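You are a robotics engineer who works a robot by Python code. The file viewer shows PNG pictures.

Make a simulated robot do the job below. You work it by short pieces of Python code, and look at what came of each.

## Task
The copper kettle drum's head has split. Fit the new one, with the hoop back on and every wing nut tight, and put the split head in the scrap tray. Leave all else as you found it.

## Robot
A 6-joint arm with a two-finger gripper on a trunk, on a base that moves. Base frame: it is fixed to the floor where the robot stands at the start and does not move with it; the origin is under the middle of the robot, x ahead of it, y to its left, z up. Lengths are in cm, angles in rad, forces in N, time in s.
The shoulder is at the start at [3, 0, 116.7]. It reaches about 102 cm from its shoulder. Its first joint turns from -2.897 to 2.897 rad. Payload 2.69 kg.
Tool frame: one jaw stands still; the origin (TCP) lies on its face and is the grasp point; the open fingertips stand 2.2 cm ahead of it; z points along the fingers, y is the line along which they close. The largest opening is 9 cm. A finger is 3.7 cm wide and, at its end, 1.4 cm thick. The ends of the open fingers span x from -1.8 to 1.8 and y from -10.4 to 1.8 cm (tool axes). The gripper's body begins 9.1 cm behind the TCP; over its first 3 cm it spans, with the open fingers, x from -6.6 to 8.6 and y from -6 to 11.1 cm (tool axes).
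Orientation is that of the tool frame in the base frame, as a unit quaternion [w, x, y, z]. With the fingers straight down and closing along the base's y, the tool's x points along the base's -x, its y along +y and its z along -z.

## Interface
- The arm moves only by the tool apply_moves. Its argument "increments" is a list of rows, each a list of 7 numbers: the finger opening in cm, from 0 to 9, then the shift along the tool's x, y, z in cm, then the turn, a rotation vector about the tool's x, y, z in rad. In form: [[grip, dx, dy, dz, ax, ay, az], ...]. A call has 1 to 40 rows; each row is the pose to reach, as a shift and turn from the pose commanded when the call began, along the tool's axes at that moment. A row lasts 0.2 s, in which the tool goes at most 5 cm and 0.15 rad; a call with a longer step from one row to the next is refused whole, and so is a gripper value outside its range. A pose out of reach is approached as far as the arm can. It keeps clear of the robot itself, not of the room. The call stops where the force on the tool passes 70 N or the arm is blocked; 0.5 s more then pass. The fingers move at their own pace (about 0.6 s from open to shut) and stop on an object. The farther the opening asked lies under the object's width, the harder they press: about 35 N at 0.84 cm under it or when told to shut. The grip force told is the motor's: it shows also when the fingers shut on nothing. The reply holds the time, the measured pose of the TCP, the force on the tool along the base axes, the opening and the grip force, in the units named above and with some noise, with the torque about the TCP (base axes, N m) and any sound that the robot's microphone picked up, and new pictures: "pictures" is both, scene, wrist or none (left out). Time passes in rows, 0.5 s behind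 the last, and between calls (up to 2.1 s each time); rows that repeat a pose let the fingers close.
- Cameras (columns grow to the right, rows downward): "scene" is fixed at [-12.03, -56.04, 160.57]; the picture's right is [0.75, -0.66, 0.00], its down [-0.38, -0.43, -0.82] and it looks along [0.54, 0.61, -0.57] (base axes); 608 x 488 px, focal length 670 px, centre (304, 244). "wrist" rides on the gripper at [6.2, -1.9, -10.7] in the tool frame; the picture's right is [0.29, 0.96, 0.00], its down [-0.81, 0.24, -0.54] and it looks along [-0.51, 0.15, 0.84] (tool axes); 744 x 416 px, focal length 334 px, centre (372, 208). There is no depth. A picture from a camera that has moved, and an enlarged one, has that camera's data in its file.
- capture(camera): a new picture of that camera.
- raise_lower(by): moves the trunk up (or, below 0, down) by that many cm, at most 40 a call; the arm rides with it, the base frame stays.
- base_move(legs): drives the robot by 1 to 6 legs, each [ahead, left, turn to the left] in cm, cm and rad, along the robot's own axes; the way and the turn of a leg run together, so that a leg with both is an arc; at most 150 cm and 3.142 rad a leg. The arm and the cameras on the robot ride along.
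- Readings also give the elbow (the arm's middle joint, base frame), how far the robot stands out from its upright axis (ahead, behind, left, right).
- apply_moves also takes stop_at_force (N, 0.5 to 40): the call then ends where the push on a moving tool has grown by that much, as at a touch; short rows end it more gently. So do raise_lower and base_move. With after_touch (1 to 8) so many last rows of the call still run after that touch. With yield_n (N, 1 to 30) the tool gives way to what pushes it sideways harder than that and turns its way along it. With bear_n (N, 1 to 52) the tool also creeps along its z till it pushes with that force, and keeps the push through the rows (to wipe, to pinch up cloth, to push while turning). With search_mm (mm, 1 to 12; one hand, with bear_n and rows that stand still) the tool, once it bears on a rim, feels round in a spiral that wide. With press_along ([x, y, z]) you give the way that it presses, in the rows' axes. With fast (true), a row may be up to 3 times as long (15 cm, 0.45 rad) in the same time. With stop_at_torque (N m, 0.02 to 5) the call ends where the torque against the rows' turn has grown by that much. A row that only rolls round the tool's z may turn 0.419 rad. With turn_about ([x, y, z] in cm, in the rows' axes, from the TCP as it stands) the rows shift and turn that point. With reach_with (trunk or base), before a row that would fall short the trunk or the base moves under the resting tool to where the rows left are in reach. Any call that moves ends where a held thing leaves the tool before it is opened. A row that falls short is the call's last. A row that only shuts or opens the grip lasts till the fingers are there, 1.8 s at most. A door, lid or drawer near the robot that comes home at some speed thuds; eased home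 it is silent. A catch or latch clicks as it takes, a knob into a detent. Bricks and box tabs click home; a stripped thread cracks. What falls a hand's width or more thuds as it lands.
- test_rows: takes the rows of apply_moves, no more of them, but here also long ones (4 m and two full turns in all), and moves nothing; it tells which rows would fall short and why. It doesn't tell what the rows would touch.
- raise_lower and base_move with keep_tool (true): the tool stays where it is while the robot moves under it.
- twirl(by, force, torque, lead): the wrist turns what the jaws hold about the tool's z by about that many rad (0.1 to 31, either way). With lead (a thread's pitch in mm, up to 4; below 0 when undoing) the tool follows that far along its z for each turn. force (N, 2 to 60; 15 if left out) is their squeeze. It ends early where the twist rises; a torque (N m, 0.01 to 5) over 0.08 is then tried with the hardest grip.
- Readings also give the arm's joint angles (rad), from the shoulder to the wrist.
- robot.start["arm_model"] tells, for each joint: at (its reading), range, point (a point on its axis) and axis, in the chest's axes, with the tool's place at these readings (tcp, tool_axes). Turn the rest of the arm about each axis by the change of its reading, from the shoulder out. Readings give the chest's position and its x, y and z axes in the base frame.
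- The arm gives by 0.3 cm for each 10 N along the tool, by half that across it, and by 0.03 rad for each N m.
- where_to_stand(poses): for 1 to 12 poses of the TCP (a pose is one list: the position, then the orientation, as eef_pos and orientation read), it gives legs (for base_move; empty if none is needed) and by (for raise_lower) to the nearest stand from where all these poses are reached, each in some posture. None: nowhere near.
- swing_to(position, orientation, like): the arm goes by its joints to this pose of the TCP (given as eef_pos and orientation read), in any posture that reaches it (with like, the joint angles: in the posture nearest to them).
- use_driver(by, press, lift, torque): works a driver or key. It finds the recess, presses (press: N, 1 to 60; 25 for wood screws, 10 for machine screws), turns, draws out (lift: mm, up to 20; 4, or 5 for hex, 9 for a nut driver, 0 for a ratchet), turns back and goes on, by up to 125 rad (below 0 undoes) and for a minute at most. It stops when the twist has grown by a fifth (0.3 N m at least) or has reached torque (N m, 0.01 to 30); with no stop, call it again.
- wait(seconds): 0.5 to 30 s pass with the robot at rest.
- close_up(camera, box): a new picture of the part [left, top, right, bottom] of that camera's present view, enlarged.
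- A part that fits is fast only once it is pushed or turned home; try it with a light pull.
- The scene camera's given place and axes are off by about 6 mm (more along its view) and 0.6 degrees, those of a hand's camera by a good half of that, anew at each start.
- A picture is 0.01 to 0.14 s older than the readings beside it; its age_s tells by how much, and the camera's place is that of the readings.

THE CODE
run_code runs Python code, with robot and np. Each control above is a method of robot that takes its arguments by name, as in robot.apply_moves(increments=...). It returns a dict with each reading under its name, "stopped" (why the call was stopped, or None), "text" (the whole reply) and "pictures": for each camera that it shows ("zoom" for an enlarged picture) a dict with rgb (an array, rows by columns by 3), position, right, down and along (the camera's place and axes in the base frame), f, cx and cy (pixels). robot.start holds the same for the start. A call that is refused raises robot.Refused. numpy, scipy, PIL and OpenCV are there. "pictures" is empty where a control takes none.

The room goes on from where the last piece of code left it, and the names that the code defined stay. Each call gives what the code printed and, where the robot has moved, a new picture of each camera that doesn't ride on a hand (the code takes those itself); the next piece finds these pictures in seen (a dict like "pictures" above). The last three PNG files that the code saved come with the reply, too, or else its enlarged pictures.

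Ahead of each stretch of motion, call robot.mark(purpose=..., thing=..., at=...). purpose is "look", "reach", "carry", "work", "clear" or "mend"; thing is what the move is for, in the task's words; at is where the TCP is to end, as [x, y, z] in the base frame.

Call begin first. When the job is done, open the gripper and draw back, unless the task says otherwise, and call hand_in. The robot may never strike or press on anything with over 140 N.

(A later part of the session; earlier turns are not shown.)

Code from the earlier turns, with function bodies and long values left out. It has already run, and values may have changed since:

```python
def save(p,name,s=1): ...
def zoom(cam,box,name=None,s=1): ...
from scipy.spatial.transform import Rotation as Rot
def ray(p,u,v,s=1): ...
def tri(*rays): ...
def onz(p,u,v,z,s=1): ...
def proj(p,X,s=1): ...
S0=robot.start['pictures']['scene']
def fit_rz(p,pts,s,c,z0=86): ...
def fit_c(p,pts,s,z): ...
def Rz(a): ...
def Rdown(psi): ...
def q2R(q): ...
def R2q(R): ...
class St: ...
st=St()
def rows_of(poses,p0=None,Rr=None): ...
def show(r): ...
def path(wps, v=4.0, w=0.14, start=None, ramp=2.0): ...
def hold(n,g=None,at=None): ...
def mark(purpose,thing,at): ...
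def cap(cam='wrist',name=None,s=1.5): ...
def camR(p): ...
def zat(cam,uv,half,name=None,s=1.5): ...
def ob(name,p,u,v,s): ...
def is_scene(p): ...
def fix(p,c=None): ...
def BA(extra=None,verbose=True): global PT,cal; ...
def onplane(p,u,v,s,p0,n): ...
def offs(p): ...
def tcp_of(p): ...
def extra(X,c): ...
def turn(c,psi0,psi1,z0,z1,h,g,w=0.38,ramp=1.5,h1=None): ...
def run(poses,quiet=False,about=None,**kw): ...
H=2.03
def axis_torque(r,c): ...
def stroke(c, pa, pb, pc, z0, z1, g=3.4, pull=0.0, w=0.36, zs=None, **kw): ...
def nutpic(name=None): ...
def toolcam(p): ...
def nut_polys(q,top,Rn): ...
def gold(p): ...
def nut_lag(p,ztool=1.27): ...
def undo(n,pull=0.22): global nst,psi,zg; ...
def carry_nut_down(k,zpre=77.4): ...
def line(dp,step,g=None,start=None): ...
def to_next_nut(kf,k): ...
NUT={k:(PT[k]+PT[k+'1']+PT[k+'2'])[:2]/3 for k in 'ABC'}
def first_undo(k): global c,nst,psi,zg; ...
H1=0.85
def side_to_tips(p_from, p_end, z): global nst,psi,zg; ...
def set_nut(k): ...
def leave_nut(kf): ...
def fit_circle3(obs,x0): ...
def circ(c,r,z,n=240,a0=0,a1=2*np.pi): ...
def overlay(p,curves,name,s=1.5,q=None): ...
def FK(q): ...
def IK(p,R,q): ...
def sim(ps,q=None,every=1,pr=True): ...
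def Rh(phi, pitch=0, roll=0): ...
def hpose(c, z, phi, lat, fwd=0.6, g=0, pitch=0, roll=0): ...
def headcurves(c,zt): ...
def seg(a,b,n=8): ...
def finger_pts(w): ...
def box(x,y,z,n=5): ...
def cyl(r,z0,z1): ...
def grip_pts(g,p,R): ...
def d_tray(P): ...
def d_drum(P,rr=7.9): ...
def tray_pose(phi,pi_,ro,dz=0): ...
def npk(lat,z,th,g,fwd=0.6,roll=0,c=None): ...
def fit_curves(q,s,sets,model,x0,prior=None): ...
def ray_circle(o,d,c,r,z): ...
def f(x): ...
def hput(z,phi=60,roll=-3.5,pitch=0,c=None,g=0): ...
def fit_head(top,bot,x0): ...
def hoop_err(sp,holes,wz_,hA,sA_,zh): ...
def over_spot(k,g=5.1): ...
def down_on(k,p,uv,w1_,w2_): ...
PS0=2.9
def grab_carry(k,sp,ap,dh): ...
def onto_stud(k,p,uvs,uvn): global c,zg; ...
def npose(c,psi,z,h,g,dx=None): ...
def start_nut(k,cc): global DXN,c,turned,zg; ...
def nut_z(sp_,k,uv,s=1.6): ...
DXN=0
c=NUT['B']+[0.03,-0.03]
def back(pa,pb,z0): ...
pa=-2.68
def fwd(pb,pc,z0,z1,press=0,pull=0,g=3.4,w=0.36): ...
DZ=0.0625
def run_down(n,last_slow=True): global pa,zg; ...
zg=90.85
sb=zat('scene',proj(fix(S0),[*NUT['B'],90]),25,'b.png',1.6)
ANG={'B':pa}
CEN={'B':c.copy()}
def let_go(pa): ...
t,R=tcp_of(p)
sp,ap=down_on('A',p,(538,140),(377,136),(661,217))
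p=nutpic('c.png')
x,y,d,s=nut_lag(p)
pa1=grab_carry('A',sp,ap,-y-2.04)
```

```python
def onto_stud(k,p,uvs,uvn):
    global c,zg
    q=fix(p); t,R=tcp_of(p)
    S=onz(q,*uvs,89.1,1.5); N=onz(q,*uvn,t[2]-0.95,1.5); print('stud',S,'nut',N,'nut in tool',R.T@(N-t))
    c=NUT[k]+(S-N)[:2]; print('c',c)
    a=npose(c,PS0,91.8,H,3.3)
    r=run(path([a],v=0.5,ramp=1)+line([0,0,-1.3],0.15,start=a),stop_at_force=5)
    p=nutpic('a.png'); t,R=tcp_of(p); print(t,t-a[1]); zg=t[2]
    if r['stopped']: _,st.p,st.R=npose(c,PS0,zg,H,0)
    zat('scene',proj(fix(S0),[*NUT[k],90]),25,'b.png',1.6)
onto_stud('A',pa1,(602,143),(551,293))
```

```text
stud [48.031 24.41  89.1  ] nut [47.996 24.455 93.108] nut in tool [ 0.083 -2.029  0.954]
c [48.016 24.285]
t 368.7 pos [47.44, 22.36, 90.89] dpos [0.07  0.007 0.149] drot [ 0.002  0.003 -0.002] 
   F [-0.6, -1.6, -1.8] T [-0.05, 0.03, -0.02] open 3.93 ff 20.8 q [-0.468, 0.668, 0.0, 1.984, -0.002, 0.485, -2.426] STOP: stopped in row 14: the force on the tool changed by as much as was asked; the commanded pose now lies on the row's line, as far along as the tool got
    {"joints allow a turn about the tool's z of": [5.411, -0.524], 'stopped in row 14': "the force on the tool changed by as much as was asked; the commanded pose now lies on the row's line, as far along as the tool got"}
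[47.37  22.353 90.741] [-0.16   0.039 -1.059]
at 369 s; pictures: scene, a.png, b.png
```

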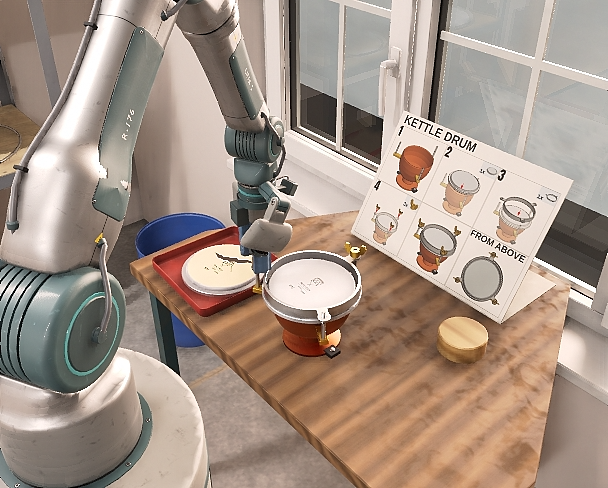

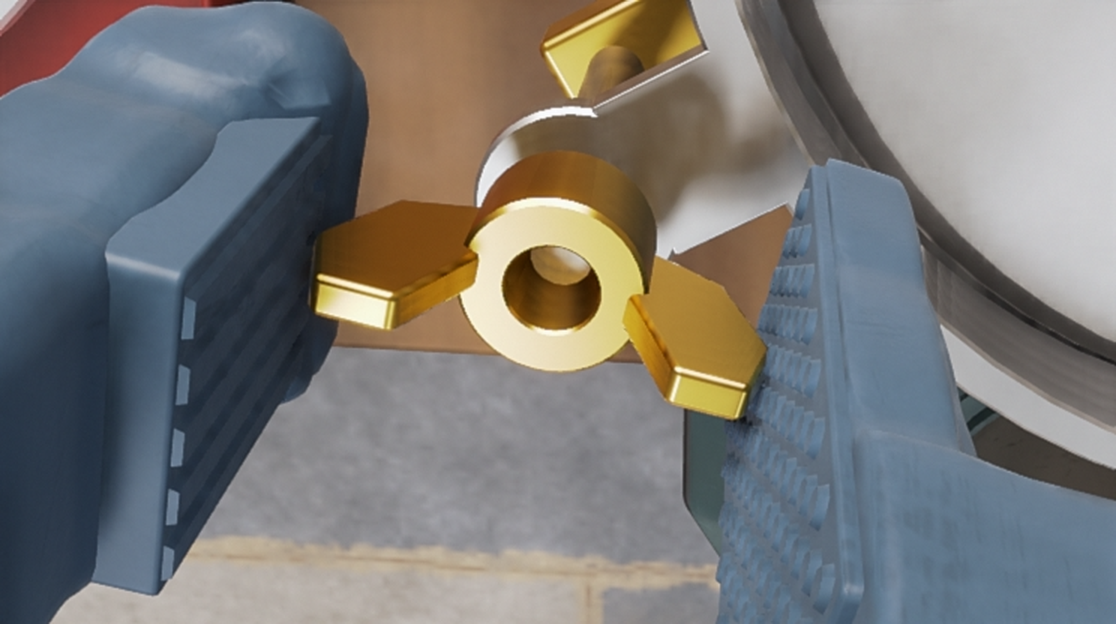

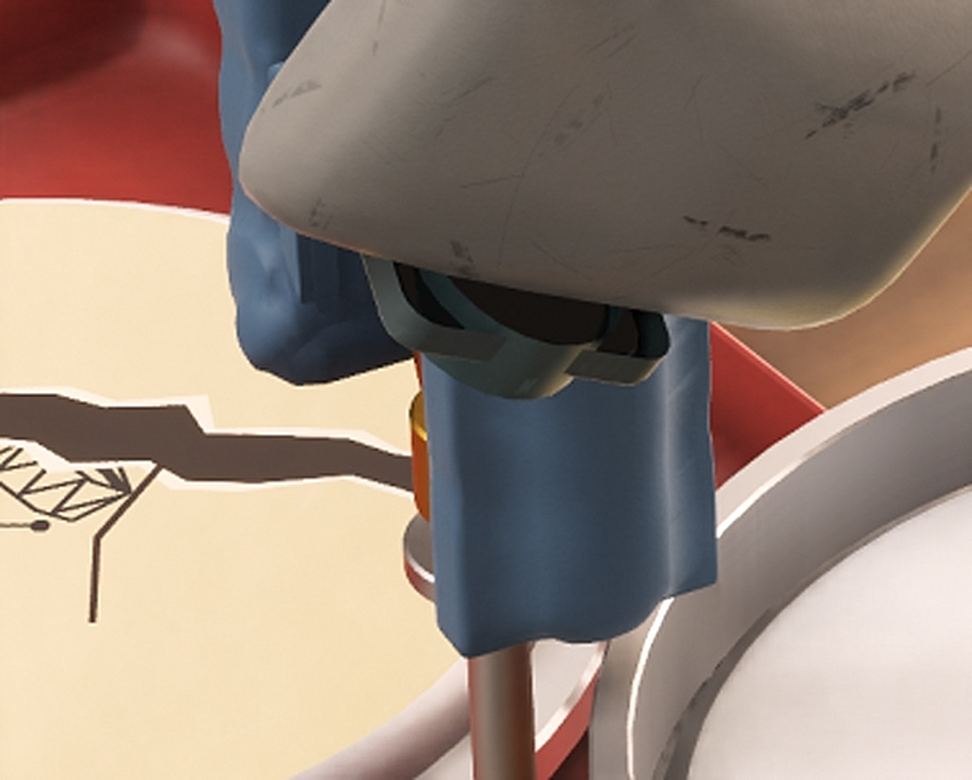

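```python
def start_nut(k,cc,dx,pe):
    global c,zg,DXN,pa
    c=np.array(cc); DXN=dx
    mark('work','wing nut',npose(c,pe,90.4,H,0)[1])
    dz=(PS0-pe)/np.pi*DZ
    ps=[npose(c,PS0,zg-0.25,H,3.3)]+turn(c,PS0,pe,zg-0.27,zg-0.27-dz,H,3.3,w=0.27,ramp=2)+[npose(c,pe,zg-dz+0.1,H,3.3),npose(c,pe,zg-dz+0.4,H,3.3)]
    r=run(ps,fast=True,stop_at_torque=0.4); DXN=0; pa=pe
    p=nutpic('a.png'); t,R=tcp_of(p); print(t,t-st.p,axis_torque(r,c),nut_lag(p)); zg=zg-dz
    return zat('scene',proj(fix(S0),[*NUT[k],90]),25,'b.png',1.6)
sb=start_nut('A',[48.03,24.3],-0.05,-2.35)
```

```text
t 373.9 pos [49.37, 22.95, 90.76] dpos [-0.069  0.112 -0.276] drot [-0.004  0.    -0.001] 
   F [2.3, -2.8, -12.0] T [-0.15, -0.13, 0.03] open 3.93 ff 20.4 q [-0.463, 0.698, 0.0, 1.922, -0.009, 0.518, 2.819] STOP: None
    {"joints allow a turn about the tool's z of": [0.175, -5.76]}
[49.44  22.814 90.664] [ 0.001 -0.024 -0.372] 0.024171520845118144 (np.float64(-0.08), np.float64(-2.04), np.float64(0.01), 10855)
at 374 s; pictures: scene, a.png, b.png
```

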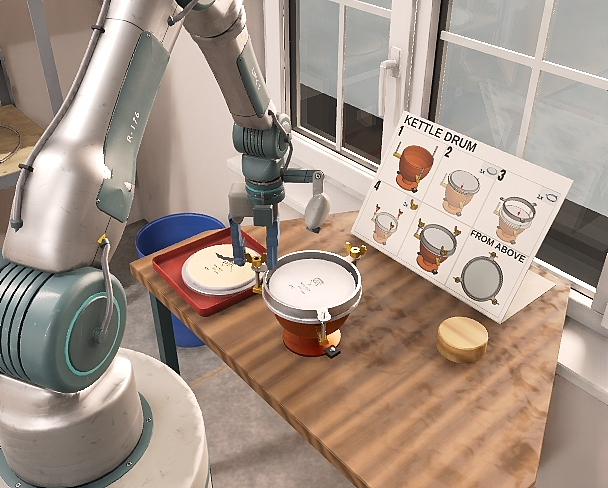

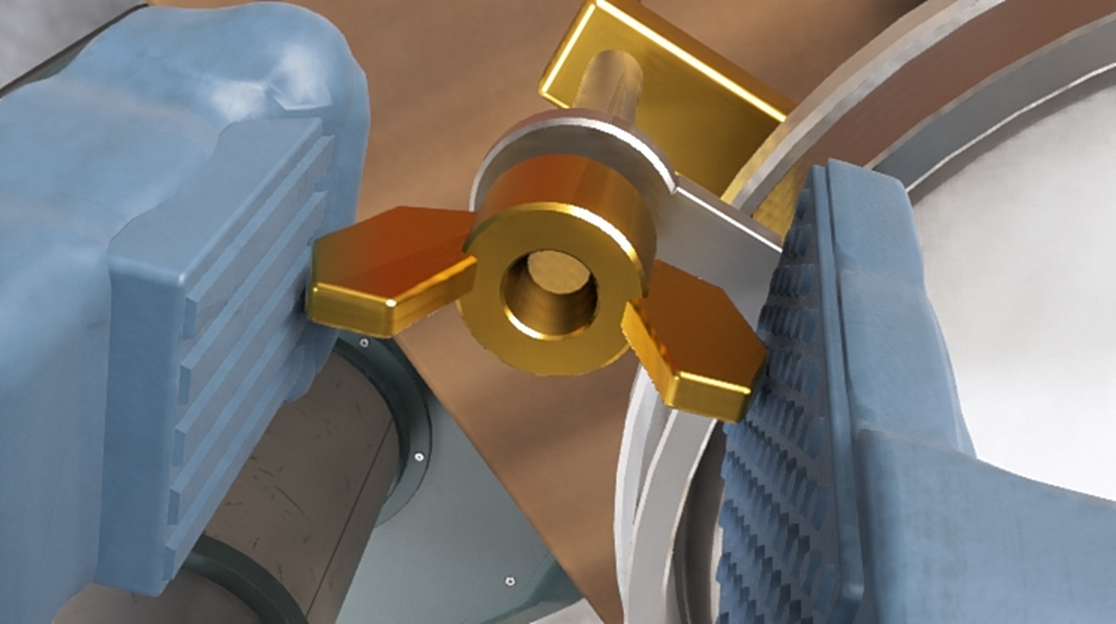

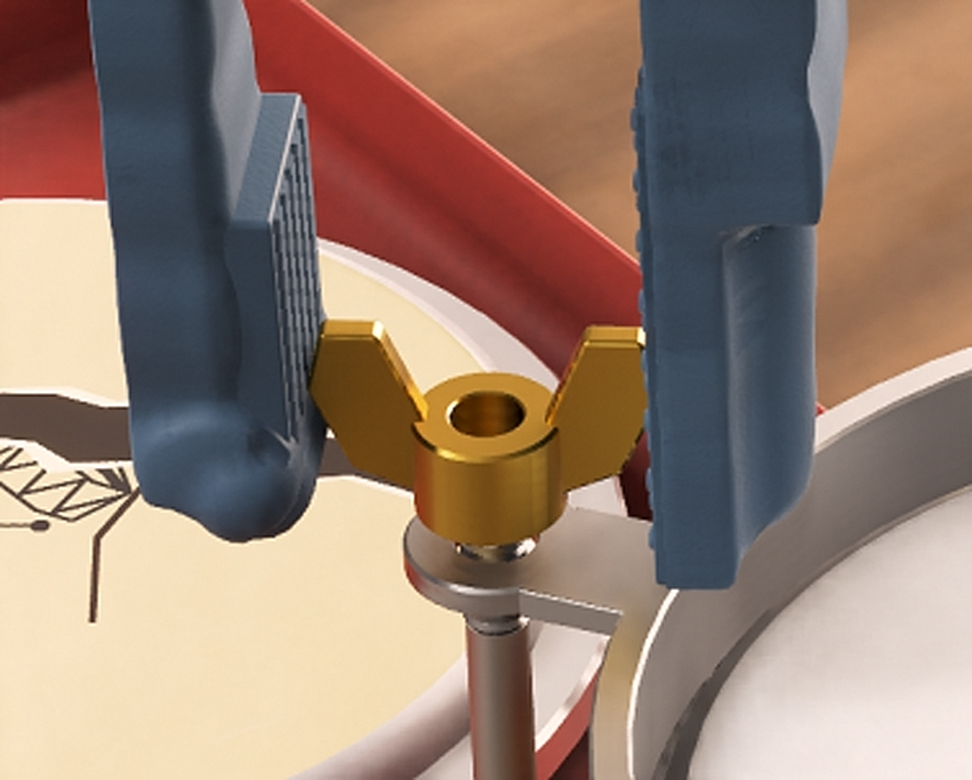

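```python
zn=nut_z(sb,'A',(486,413)); n=int((zn-89.322)/DZ+0.1); print(zn,(zn-89.322)/DZ,n)
zg=90.9; c=np.array([48.05,24.3])
run_down(n)
nutpic('a.png'); sb=zat('scene',proj(fix(S0),[*NUT['A'],90]),25,'b.png',1.6); print(pa)
```

```text
89.7434480341977 6.743168547163123 6
0 z 90.84 d [-0.057  0.067 -0.163] F [1.4, -4.0, 0.1] Tz 0.062 op 3.97 [   -0.02    -2.02     0.02 10866.  ] None []
1 z 90.78 d [-0.014 -0.019 -0.005] F [1.6, -1.2, 0.6] Tz 0.065 op 3.99 [    0.      -2.02     0.03 10275.  ] None []
2 z 90.71 d [-0.038  0.04   0.048] F [1.1, -4.0, -0.2] Tz 0.018 op 3.96 [    0.12    -2.04     0.04 10125.  ] None []
3 z 90.65 d [-0.045  0.02  -0.031] F [-0.8, -0.3, 0.0] Tz 0.014 op 3.96 [   0.02   -2.02    0.04 9680.  ] None []
4 z 90.59 d [-0.049  0.025  0.043] F [0.5, -2.8, -0.7] Tz 0.024 op 3.97 [   0.04   -2.02    0.02 9509.  ] None []
5 z 90.53 d [-0.039  0.079  0.073] F [2.9, -2.5, -0.5] Tz 0.041 op 3.93 [   0.     -2.02    0.03 9612.  ] None []
-2.29
at 408 s; pictures: scene, a.png, b.png
```

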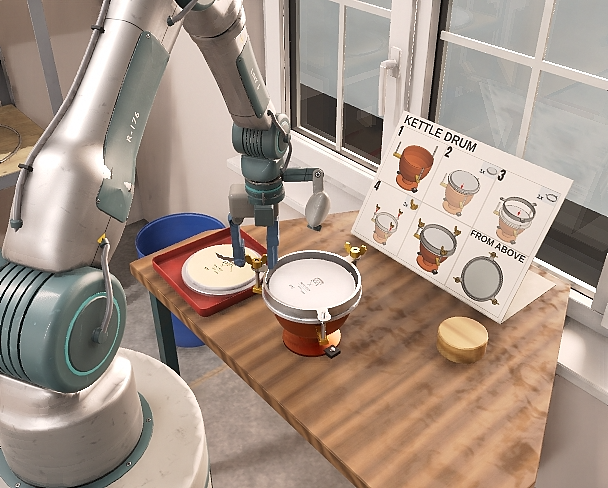

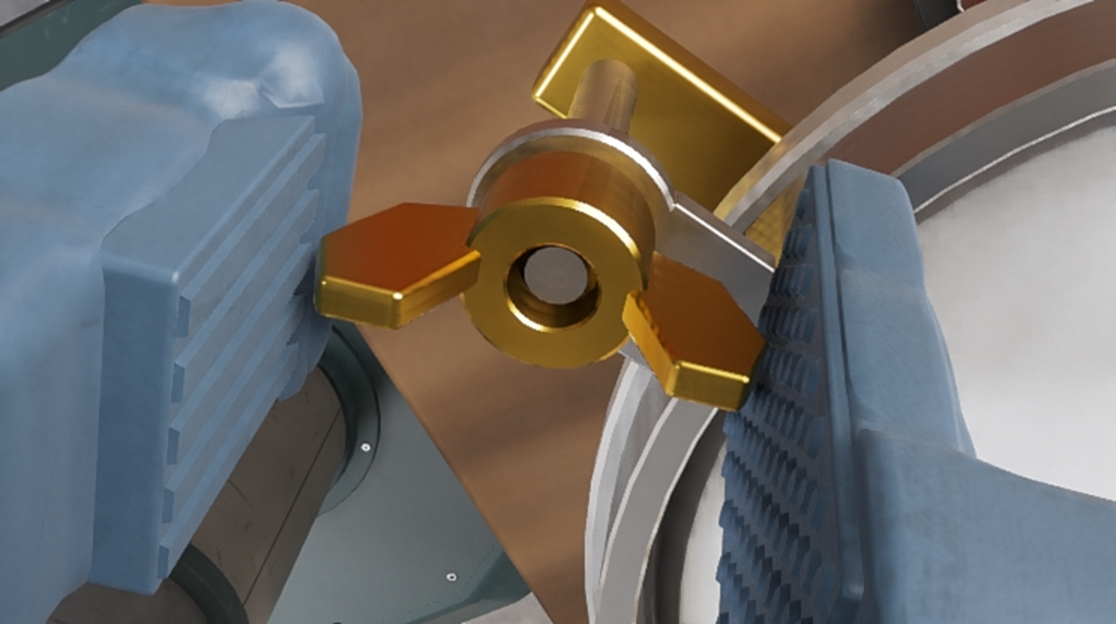

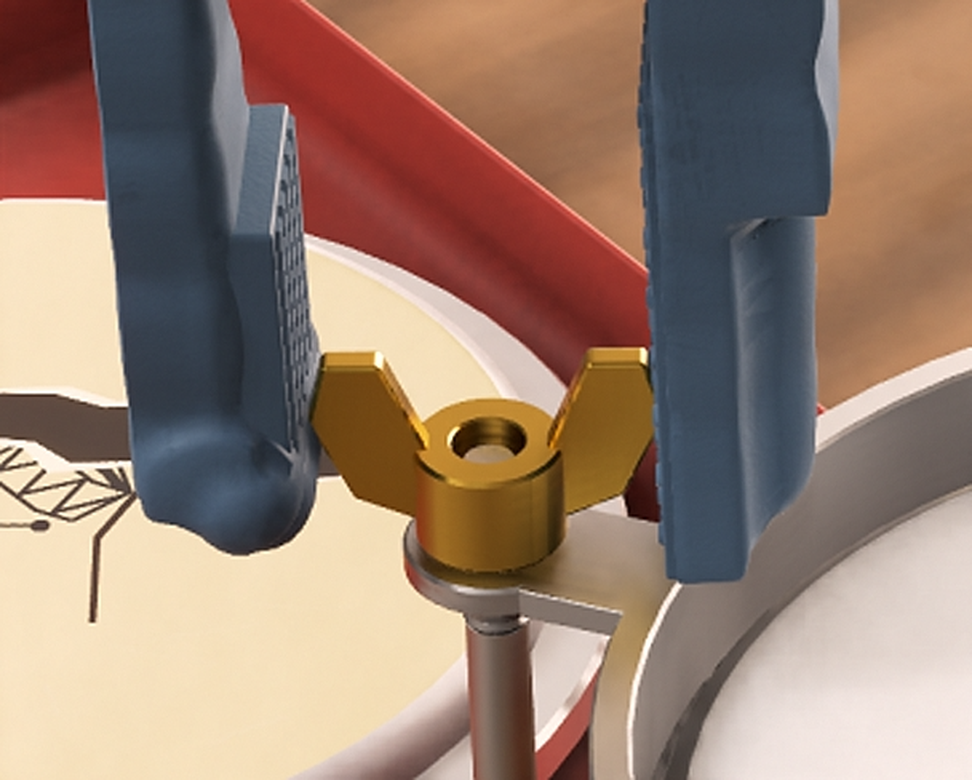

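```python
print(nut_z(sb,'A',(488,440))); ANG['A']=pa+0.03; CEN['A']=c.copy()
let_go(pa)
over_spot('C')
p=nutpic('a.png'); t,R=tcp_of(p); print(t-st.p)
```

```text
89.35465764389659
t 415.8 pos [39.34, -23.48, 80.04] dpos [-0.16  0.12  0.14] drot [ 0.003 -0.     0.   ] 
   F [-0.4, -0.2, 0.2] T [0.03, -0.02, 0.01] open 5.09 ff 0.0 q [0.576, 0.852, 0.0, 2.129, 0.016, 0.161, -2.161] STOP: None
    {"joints allow a turn about the tool's z of": [5.236, -0.873]}
[-0.047  0.137  0.142]
at 416 s; pictures: scene, a.png
```

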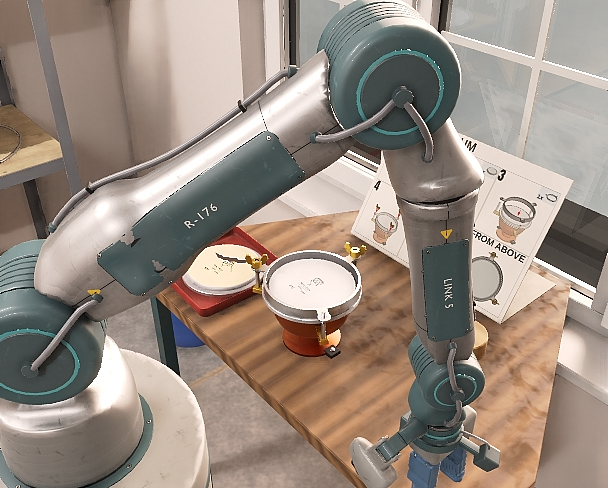

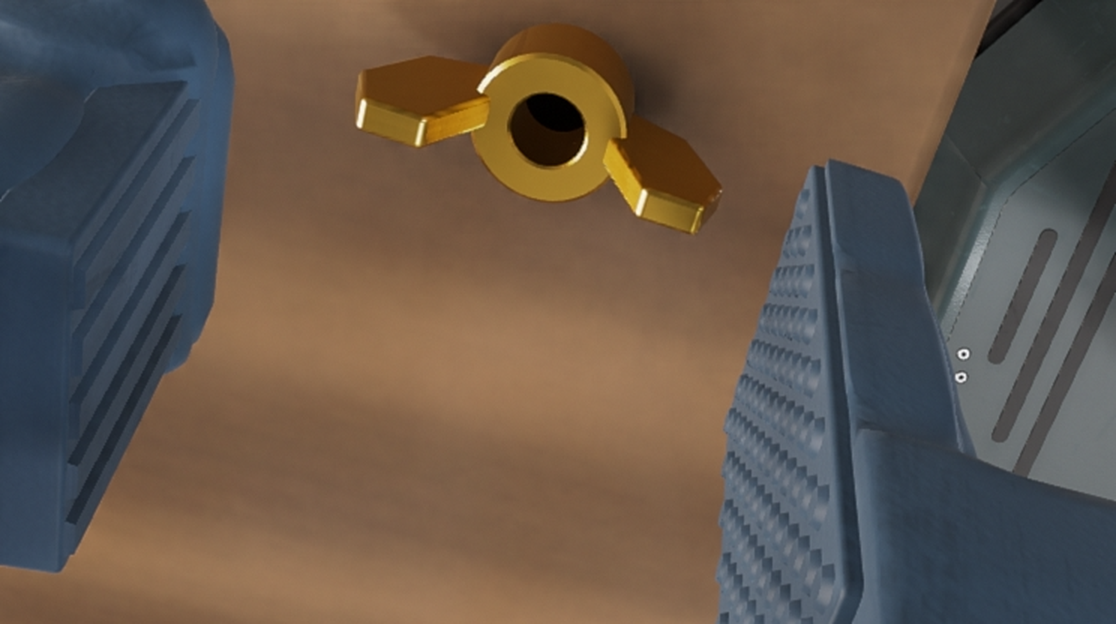

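```python
sp,ap=down_on('C',p,(548,130),(390,124),(669,210))
p=nutpic('c.png'); x,y,d,s=nut_lag(p); print(x,y,d,s)
assert abs(y+2.18)<0.22 and abs(d)<0.08 and abs(x+0.08)<0.25
pc1=grab_carry('C',sp,ap,-y-2.04)
```

```text
nut [ 42.089 -23.555] 1.544182448567159 arm err [-0.047  0.137]
t 417.1 pos [39.77, -23.48, 76.52] dpos [-0.153  0.112  0.14 ] drot [0.001 0.001 0.001] 
   F [-0.5, 0.7, 0.1] T [-0.03, -0.02, 0.0] open 5.09 ff 0.0 q [0.569, 0.942, 0.0, 2.084, 0.016, 0.113, -2.129] STOP: None
    {"joints allow a turn about the tool's z of": [5.236, -0.873]}
0.06 -2.16 -0.01 14061
t 418.2 pos [39.85, -23.4, 76.5] dpos [-0.193  0.196  0.12 ] drot [0.003 0.003 0.001] 
   F [0.9, 0.0, 0.6] T [0.04, 0.0, 0.02] open 3.91 ff 21.1 q [0.567, 0.944, 0.0, 2.08, 0.016, 0.119, -2.128] STOP: None
    {'mean force': [0.02, 0.09, -0.12], "joints allow a turn about the tool's z of": [5.236, -0.873]}
t 421.7 pos [46.94, 4.02, 94.16] dpos [-0.21   0.087  0.16 ] drot [ 0.002 -0.002  0.001] 
   F [-0.4, 0.0, -0.8] T [0.01, 0.04, 0.0] open 3.91 ff 21.6 q [-0.093, 0.52, 0.0, 2.162, 0.002, 0.456, -2.812] STOP: None
    {"joints allow a turn about the tool's z of": [5.76, -0.175]}
[-0.104  0.023  0.167]
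at 422 s; pictures: scene, c.png, a.png, b.png
```

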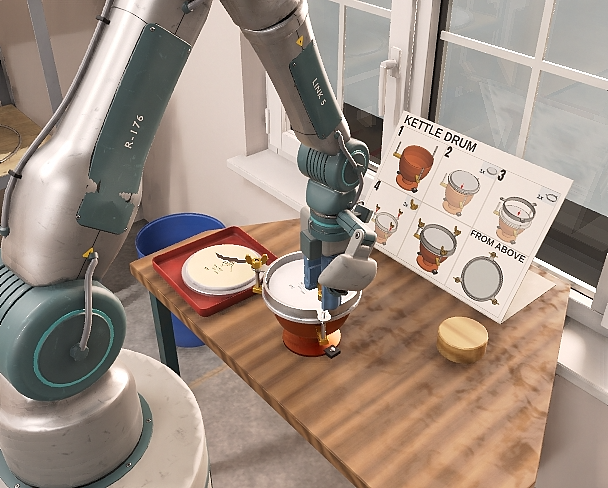

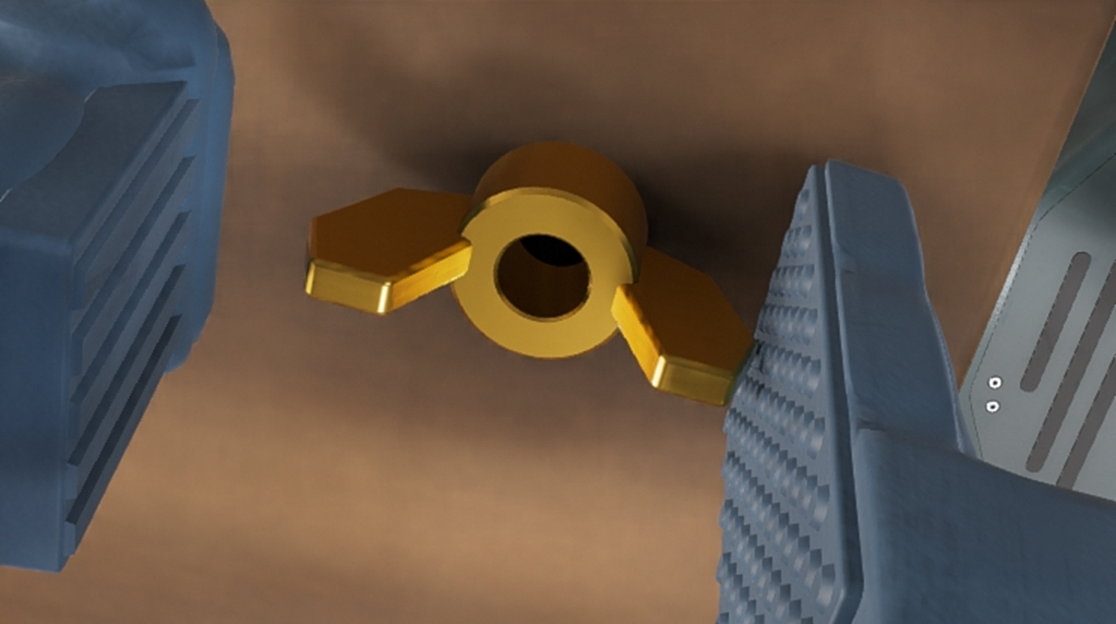

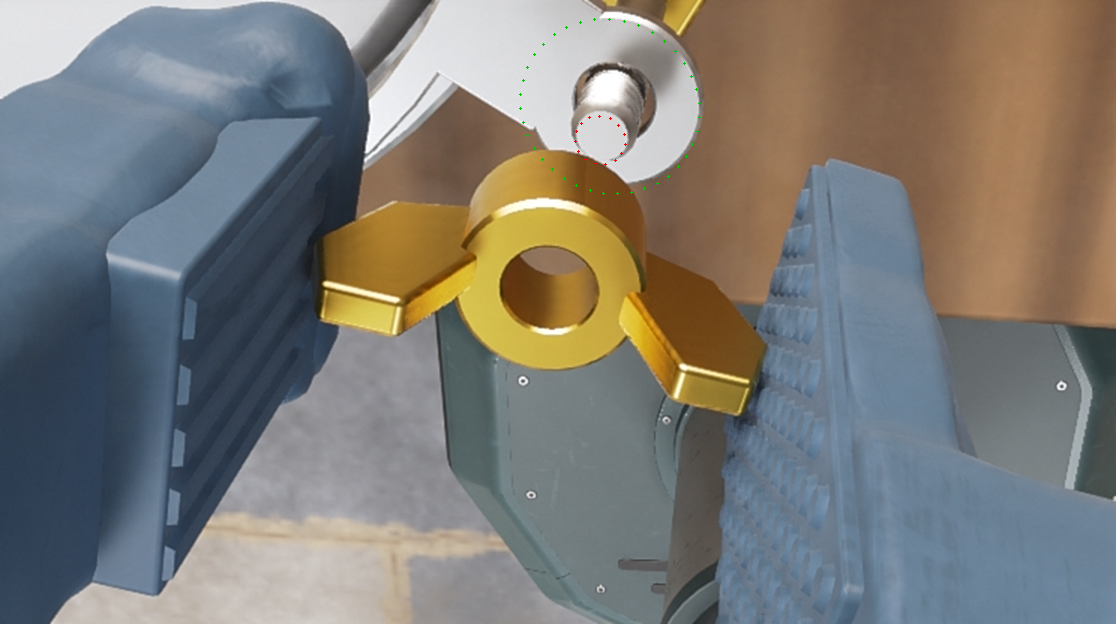

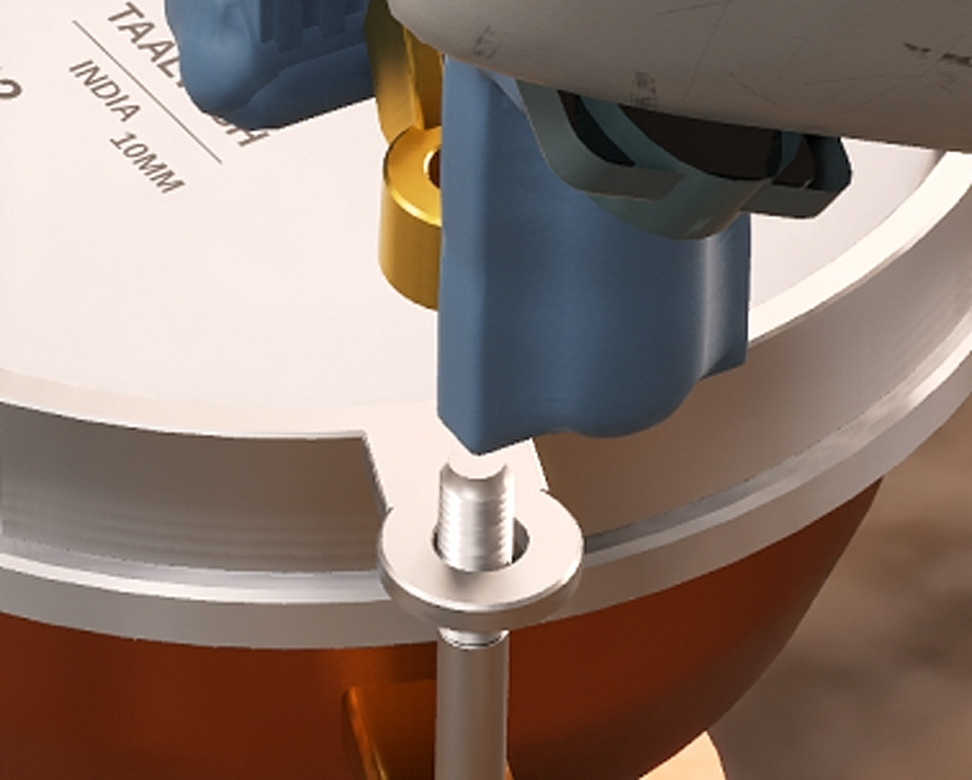

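```python
TILT=0
def npose(c,psi,z,h,g,dx=None):
    R=Rdown(psi); p=np.array([c[0],c[1],z])+R[:,1]*h+R[:,0]*(DXN if dx is None else dx)
    if TILT:
        a=np.array([0,-H,0.95]); R2=R@Rot.from_rotvec([TILT,0,0]).as_matrix(); p=p+R@a-R2@a; R=R2
    return (g,p,R)
TILT=-0.055
onto_stud('C',pc1,(602,136),(549,290))
```

```text
stud [47.689  5.875 89.1  ] nut [47.636  5.927 93.217] nut in tool [ 0.108 -2.053  0.953]
c [47.689  5.852]
t 424.9 pos [47.01, 4.01, 91.08] dpos [-0.062 -0.078  0.049] drot [ 0.    -0.001 -0.002] 
   F [2.2, -1.0, 0.4] T [-0.11, 0.0, -0.04] open 3.91 ff 20.9 q [-0.122, 0.597, 0.0, 2.147, -0.138, 0.414, -2.651] STOP: stopped in row 14: the force on the tool changed by as much as was asked; the commanded pose now lies on the row's line, as far along as the tool got
    {"joints allow a turn about the tool's z of": [5.585, -0.349], 'stopped in row 14': "the force on the tool changed by as much as was asked; the commanded pose now lies on the row's line, as far along as the tool got"}
[47.072  4.088 91.031] [-0.144  0.154 -0.879]
at 425 s; pictures: scene, a.png, b.png
```

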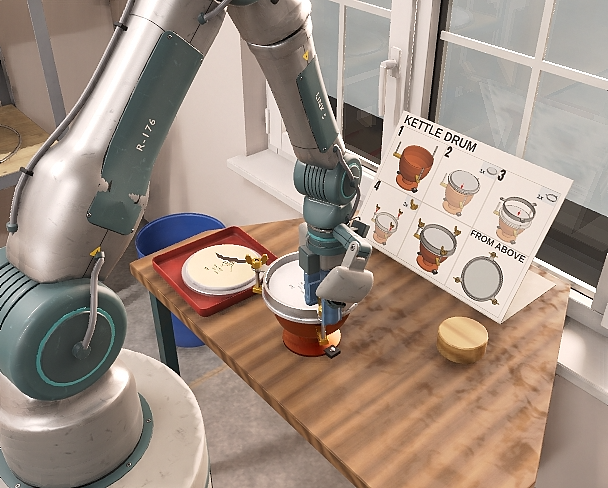

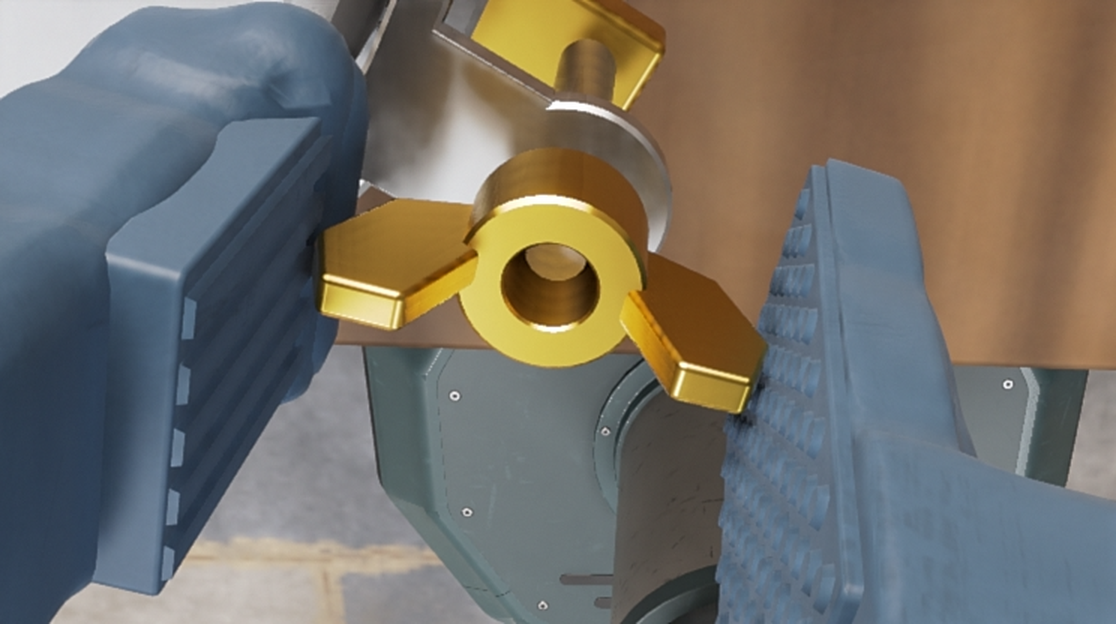

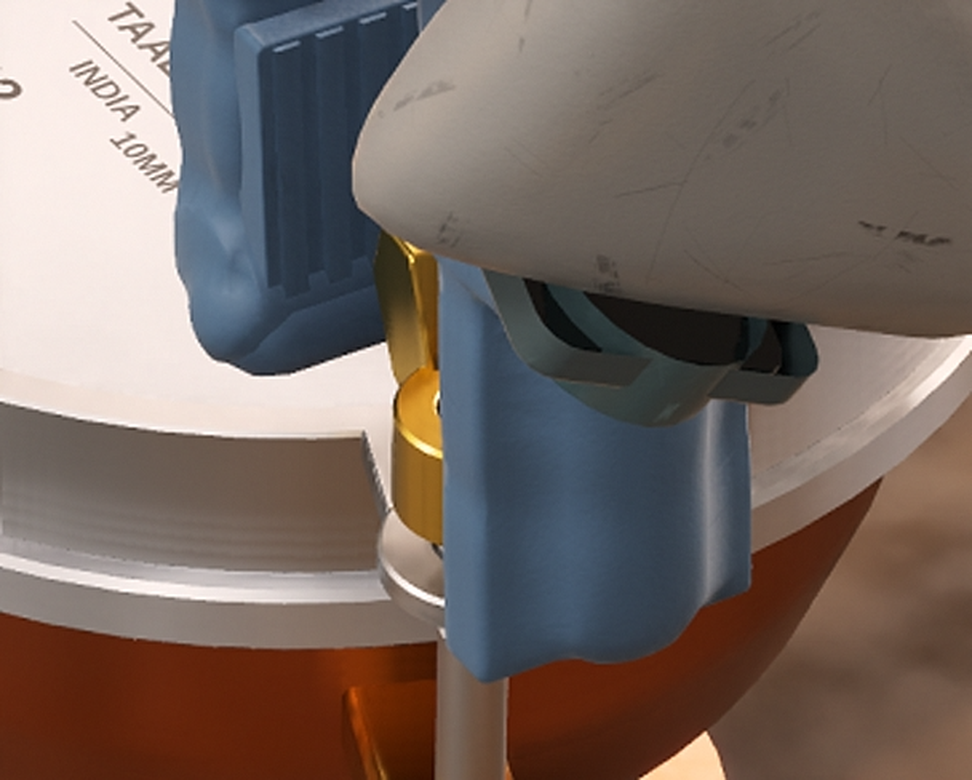

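```python
zg=90.92; _,st.p,st.R=npose(c,PS0,zg,H,0)
sb=start_nut('C',[47.72,5.87],-0.05,-2.6); TILT=0
```

```text
t 430.4 pos [48.55, 4.27, 90.9] dpos [-0.145  0.118 -0.421] drot [-0.008 -0.004 -0.005] 
   F [1.7, -3.6, -15.4] T [-0.37, -0.21, 0.0] open 3.91 ff 21.2 q [-0.124, 0.604, 0.0, 2.135, -0.162, 0.377, 2.878] STOP: None
    {"joints allow a turn about the tool's z of": [0.175, -5.76]}
[48.652  4.217 91.013] [-0.043  0.065 -0.308] -0.0059003613273650515 (np.float64(0.0), np.float64(-2.06), np.float64(0.03), 13315)
at 430 s; pictures: scene, a.png, b.png
```

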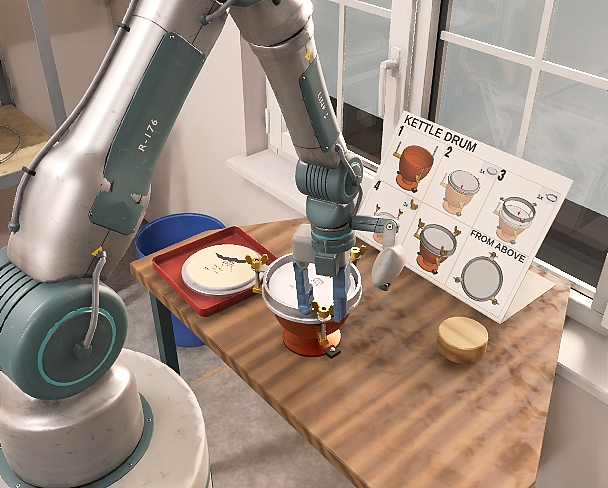

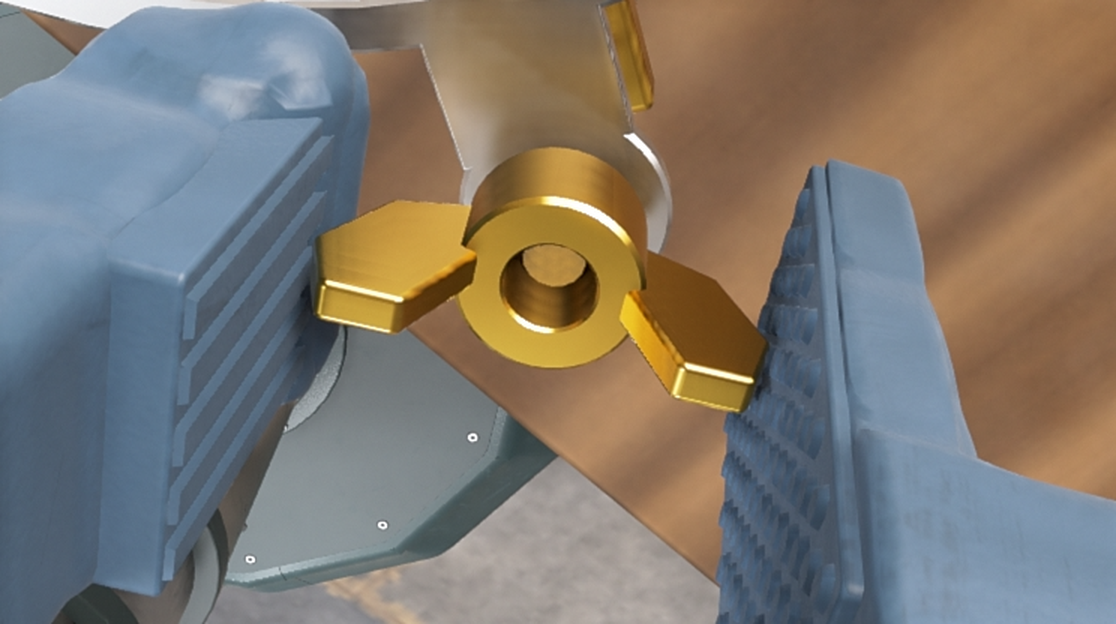

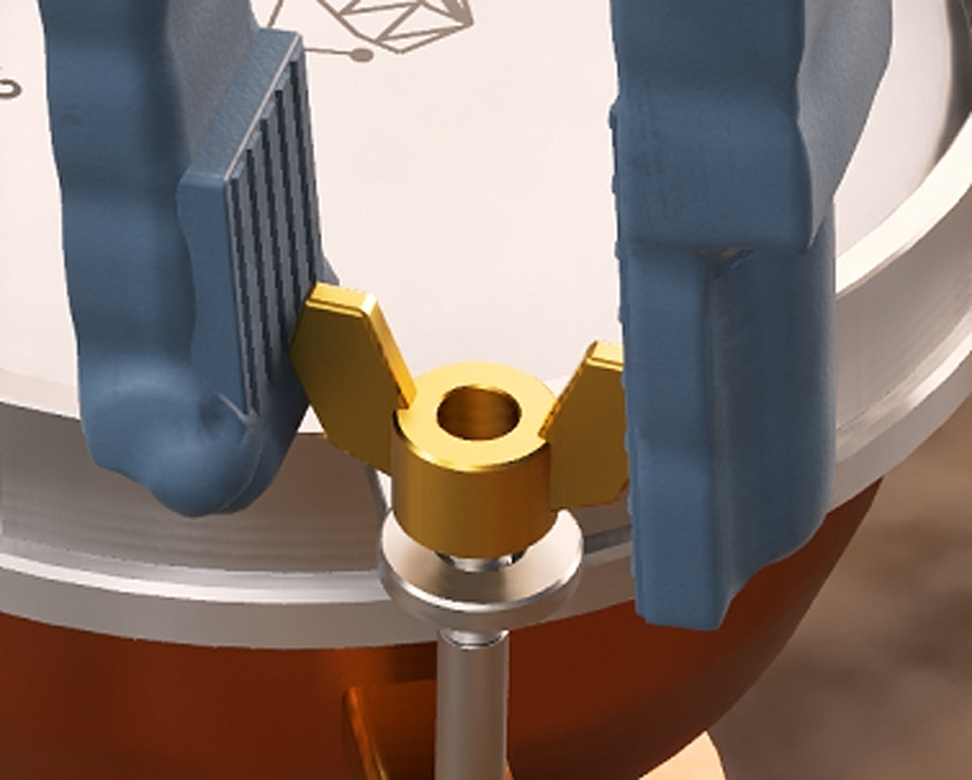

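```python
zn=nut_z(sb,'C',(478,413)); n=int((zn-89.325)/DZ-0.15); print(zn,(zn-89.325)/DZ,n)
back0=back
def back(pa,pb,z0):
    pre=[(5.1,st.p-[0,0,0.3],st.R)]*2 if abs(st.R[2,2])<0.9995 else []
    return pre+back0(pa,pb,z0)
zg=90.9; c=np.array([47.72,5.85])
run_down(n,last_slow=False)
nutpic('a.png'); sb=zat('scene',proj(fix(S0),[*NUT['C'],90]),25,'b.png',1.6); print(pa)
```

```text
89.71387891838704 6.222062694192573 6
0 z 90.84 d [-0.147  0.073  0.085] F [-3.8, -3.5, 0.0] Tz 0.047 op 3.96 [    0.06    -2.02    -0.01 13084.  ] None []
1 z 90.78 d [-0.196  0.152 -0.054] F [-0.6, -1.1, 0.5] Tz 0.078 op 3.96 [    0.08    -2.02    -0.   12627.  ] None []
2 z 90.71 d [-0.208  0.132  0.084] F [-0.3, -2.4, -0.1] Tz 0.05 op 3.96 [    0.04    -2.02     0.01 12262.  ] None []
3 z 90.65 d [-0.158 -0.018 -0.076] F [0.9, -2.1, 0.7] Tz 0.044 op 3.96 [    0.06    -2.02     0.02 11983.  ] None []
4 z 90.59 d [-0.17   0.03   0.017] F [0.9, -2.9, 1.6] Tz 0.025 op 3.96 [    0.04    -2.02     0.04 11973.  ] None []
5 z 90.53 d [-0.147  0.093  0.021] F [-1.8, -1.4, 0.9] Tz 0.044 op 3.96 [    0.      -2.02     0.08 12054.  ] None []
-2.6
at 463 s; pictures: scene, a.png, b.png
```

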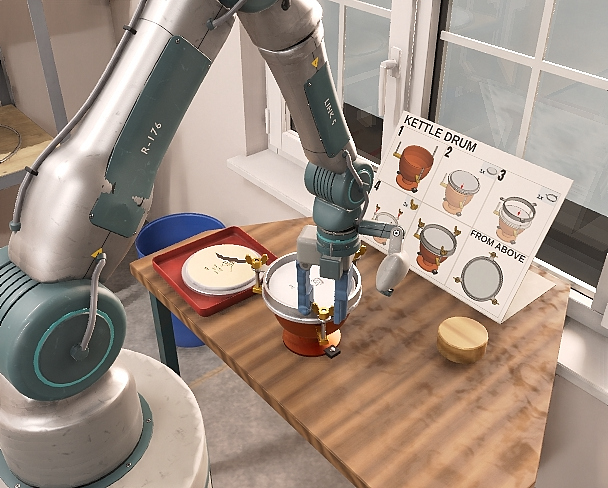

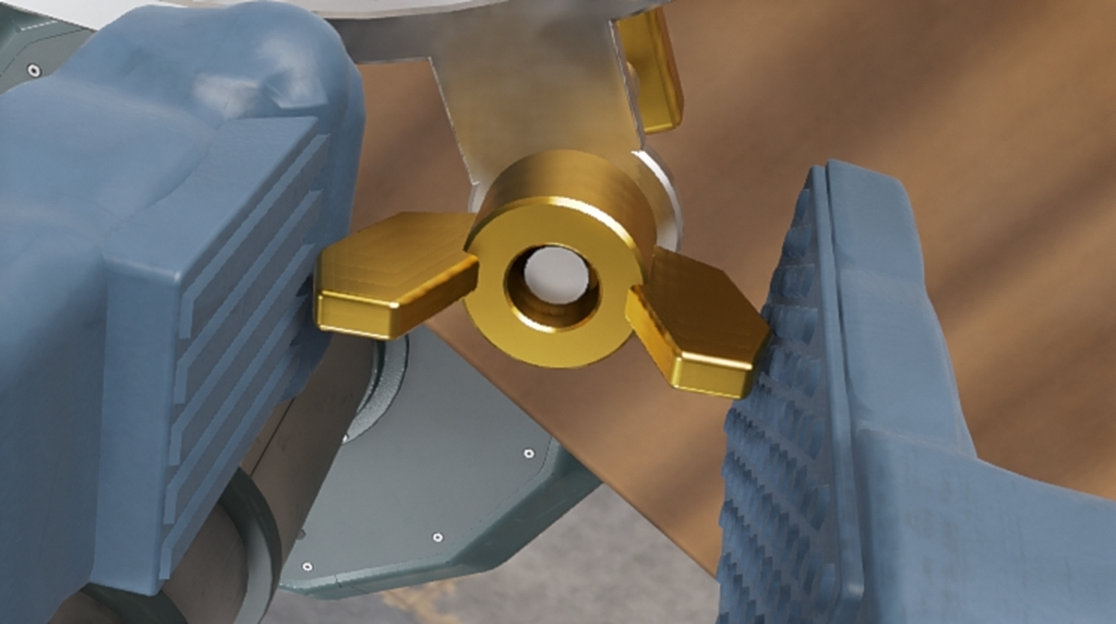

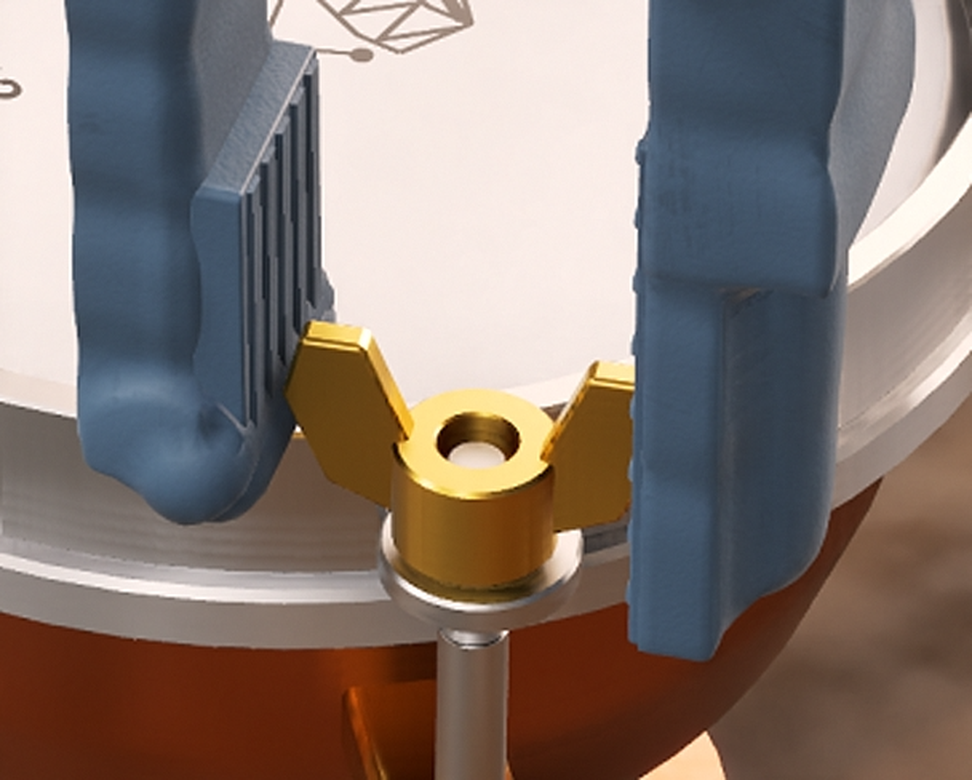

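```python
print(nut_z(sb,'C',(478,440))); ANG['C']=-2.52; CEN['C']=np.array([47.7,5.85])
c=CEN['C']; ZS=90.6
ps_=ANG['C']+1.5*np.pi
mark('work','wing nut',npose(c,0,ZS,H1,0)[1])
ps=back0(pa,ps_,ZS)+[npose(c,ps_,ZS,1.7,3.4),npose(c,ps_,ZS,H1+0.05,1.8)]+[npose(c,ps_,ZS,H1,0)]*2
r=run(ps,fast=True); print(axis_torque(r,c))
assert 0.7<r['opening']<1.3
def cur_psi(): return np.arctan2(-st.R[0,1],st.R[1,1])
def tighten(p0,by,T,w=0.1):
    r=run(turn(c,p0,p0-by,ZS,ZS-by/np.pi*DZ*0.5,H1,0,w=w,ramp=1),stop_at_torque=T)
    print('psi',cur_psi(),'turned',p0-cur_psi(),'Taxis',axis_torque(r,c),[l for l in r['text'].split('\n') if 'sound' in l or 'heard' in l]); return r
r=tighten(ps_,3.6,0.33)
nutpic('a.png'); zoom('scene',[248,226,372,326],'c.png',2)
```

```text
89.34386824452115
t 467.5 pos [46.92, 5.35, 90.72] dpos [-0.089 -0.005  0.12 ] drot [-0.008  0.006  0.002] 
   F [0.9, -1.4, 3.6] T [-0.28, 0.31, 0.02] open 0.94 ff 34.8 q [-0.129, 0.602, 0.0, 2.152, -0.019, 0.394, -2.046] STOP: None
    {"joints allow a turn about the tool's z of": [5.061, -0.873]}
0.034128958710347906
t 475.2 pos [48.4, 6.1, 90.83] dpos [-0.139  0.112  0.266] drot [ 0.004 -0.014  0.001] 
   F [1.4, -2.3, 0.0] T [0.03, -0.42, 0.04] open 0.94 ff 35.1 q [-0.134, 0.616, 0.0, 2.121, 0.003, 0.391, 1.536] STOP: None
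    {"joints allow a turn about the tool's z of": [1.396, -4.538]}
psi -1.4076110196153104 turned 3.6 Taxis 0.01877642770793439 []
at 475 s; pictures: scene, a.png, c.png
```

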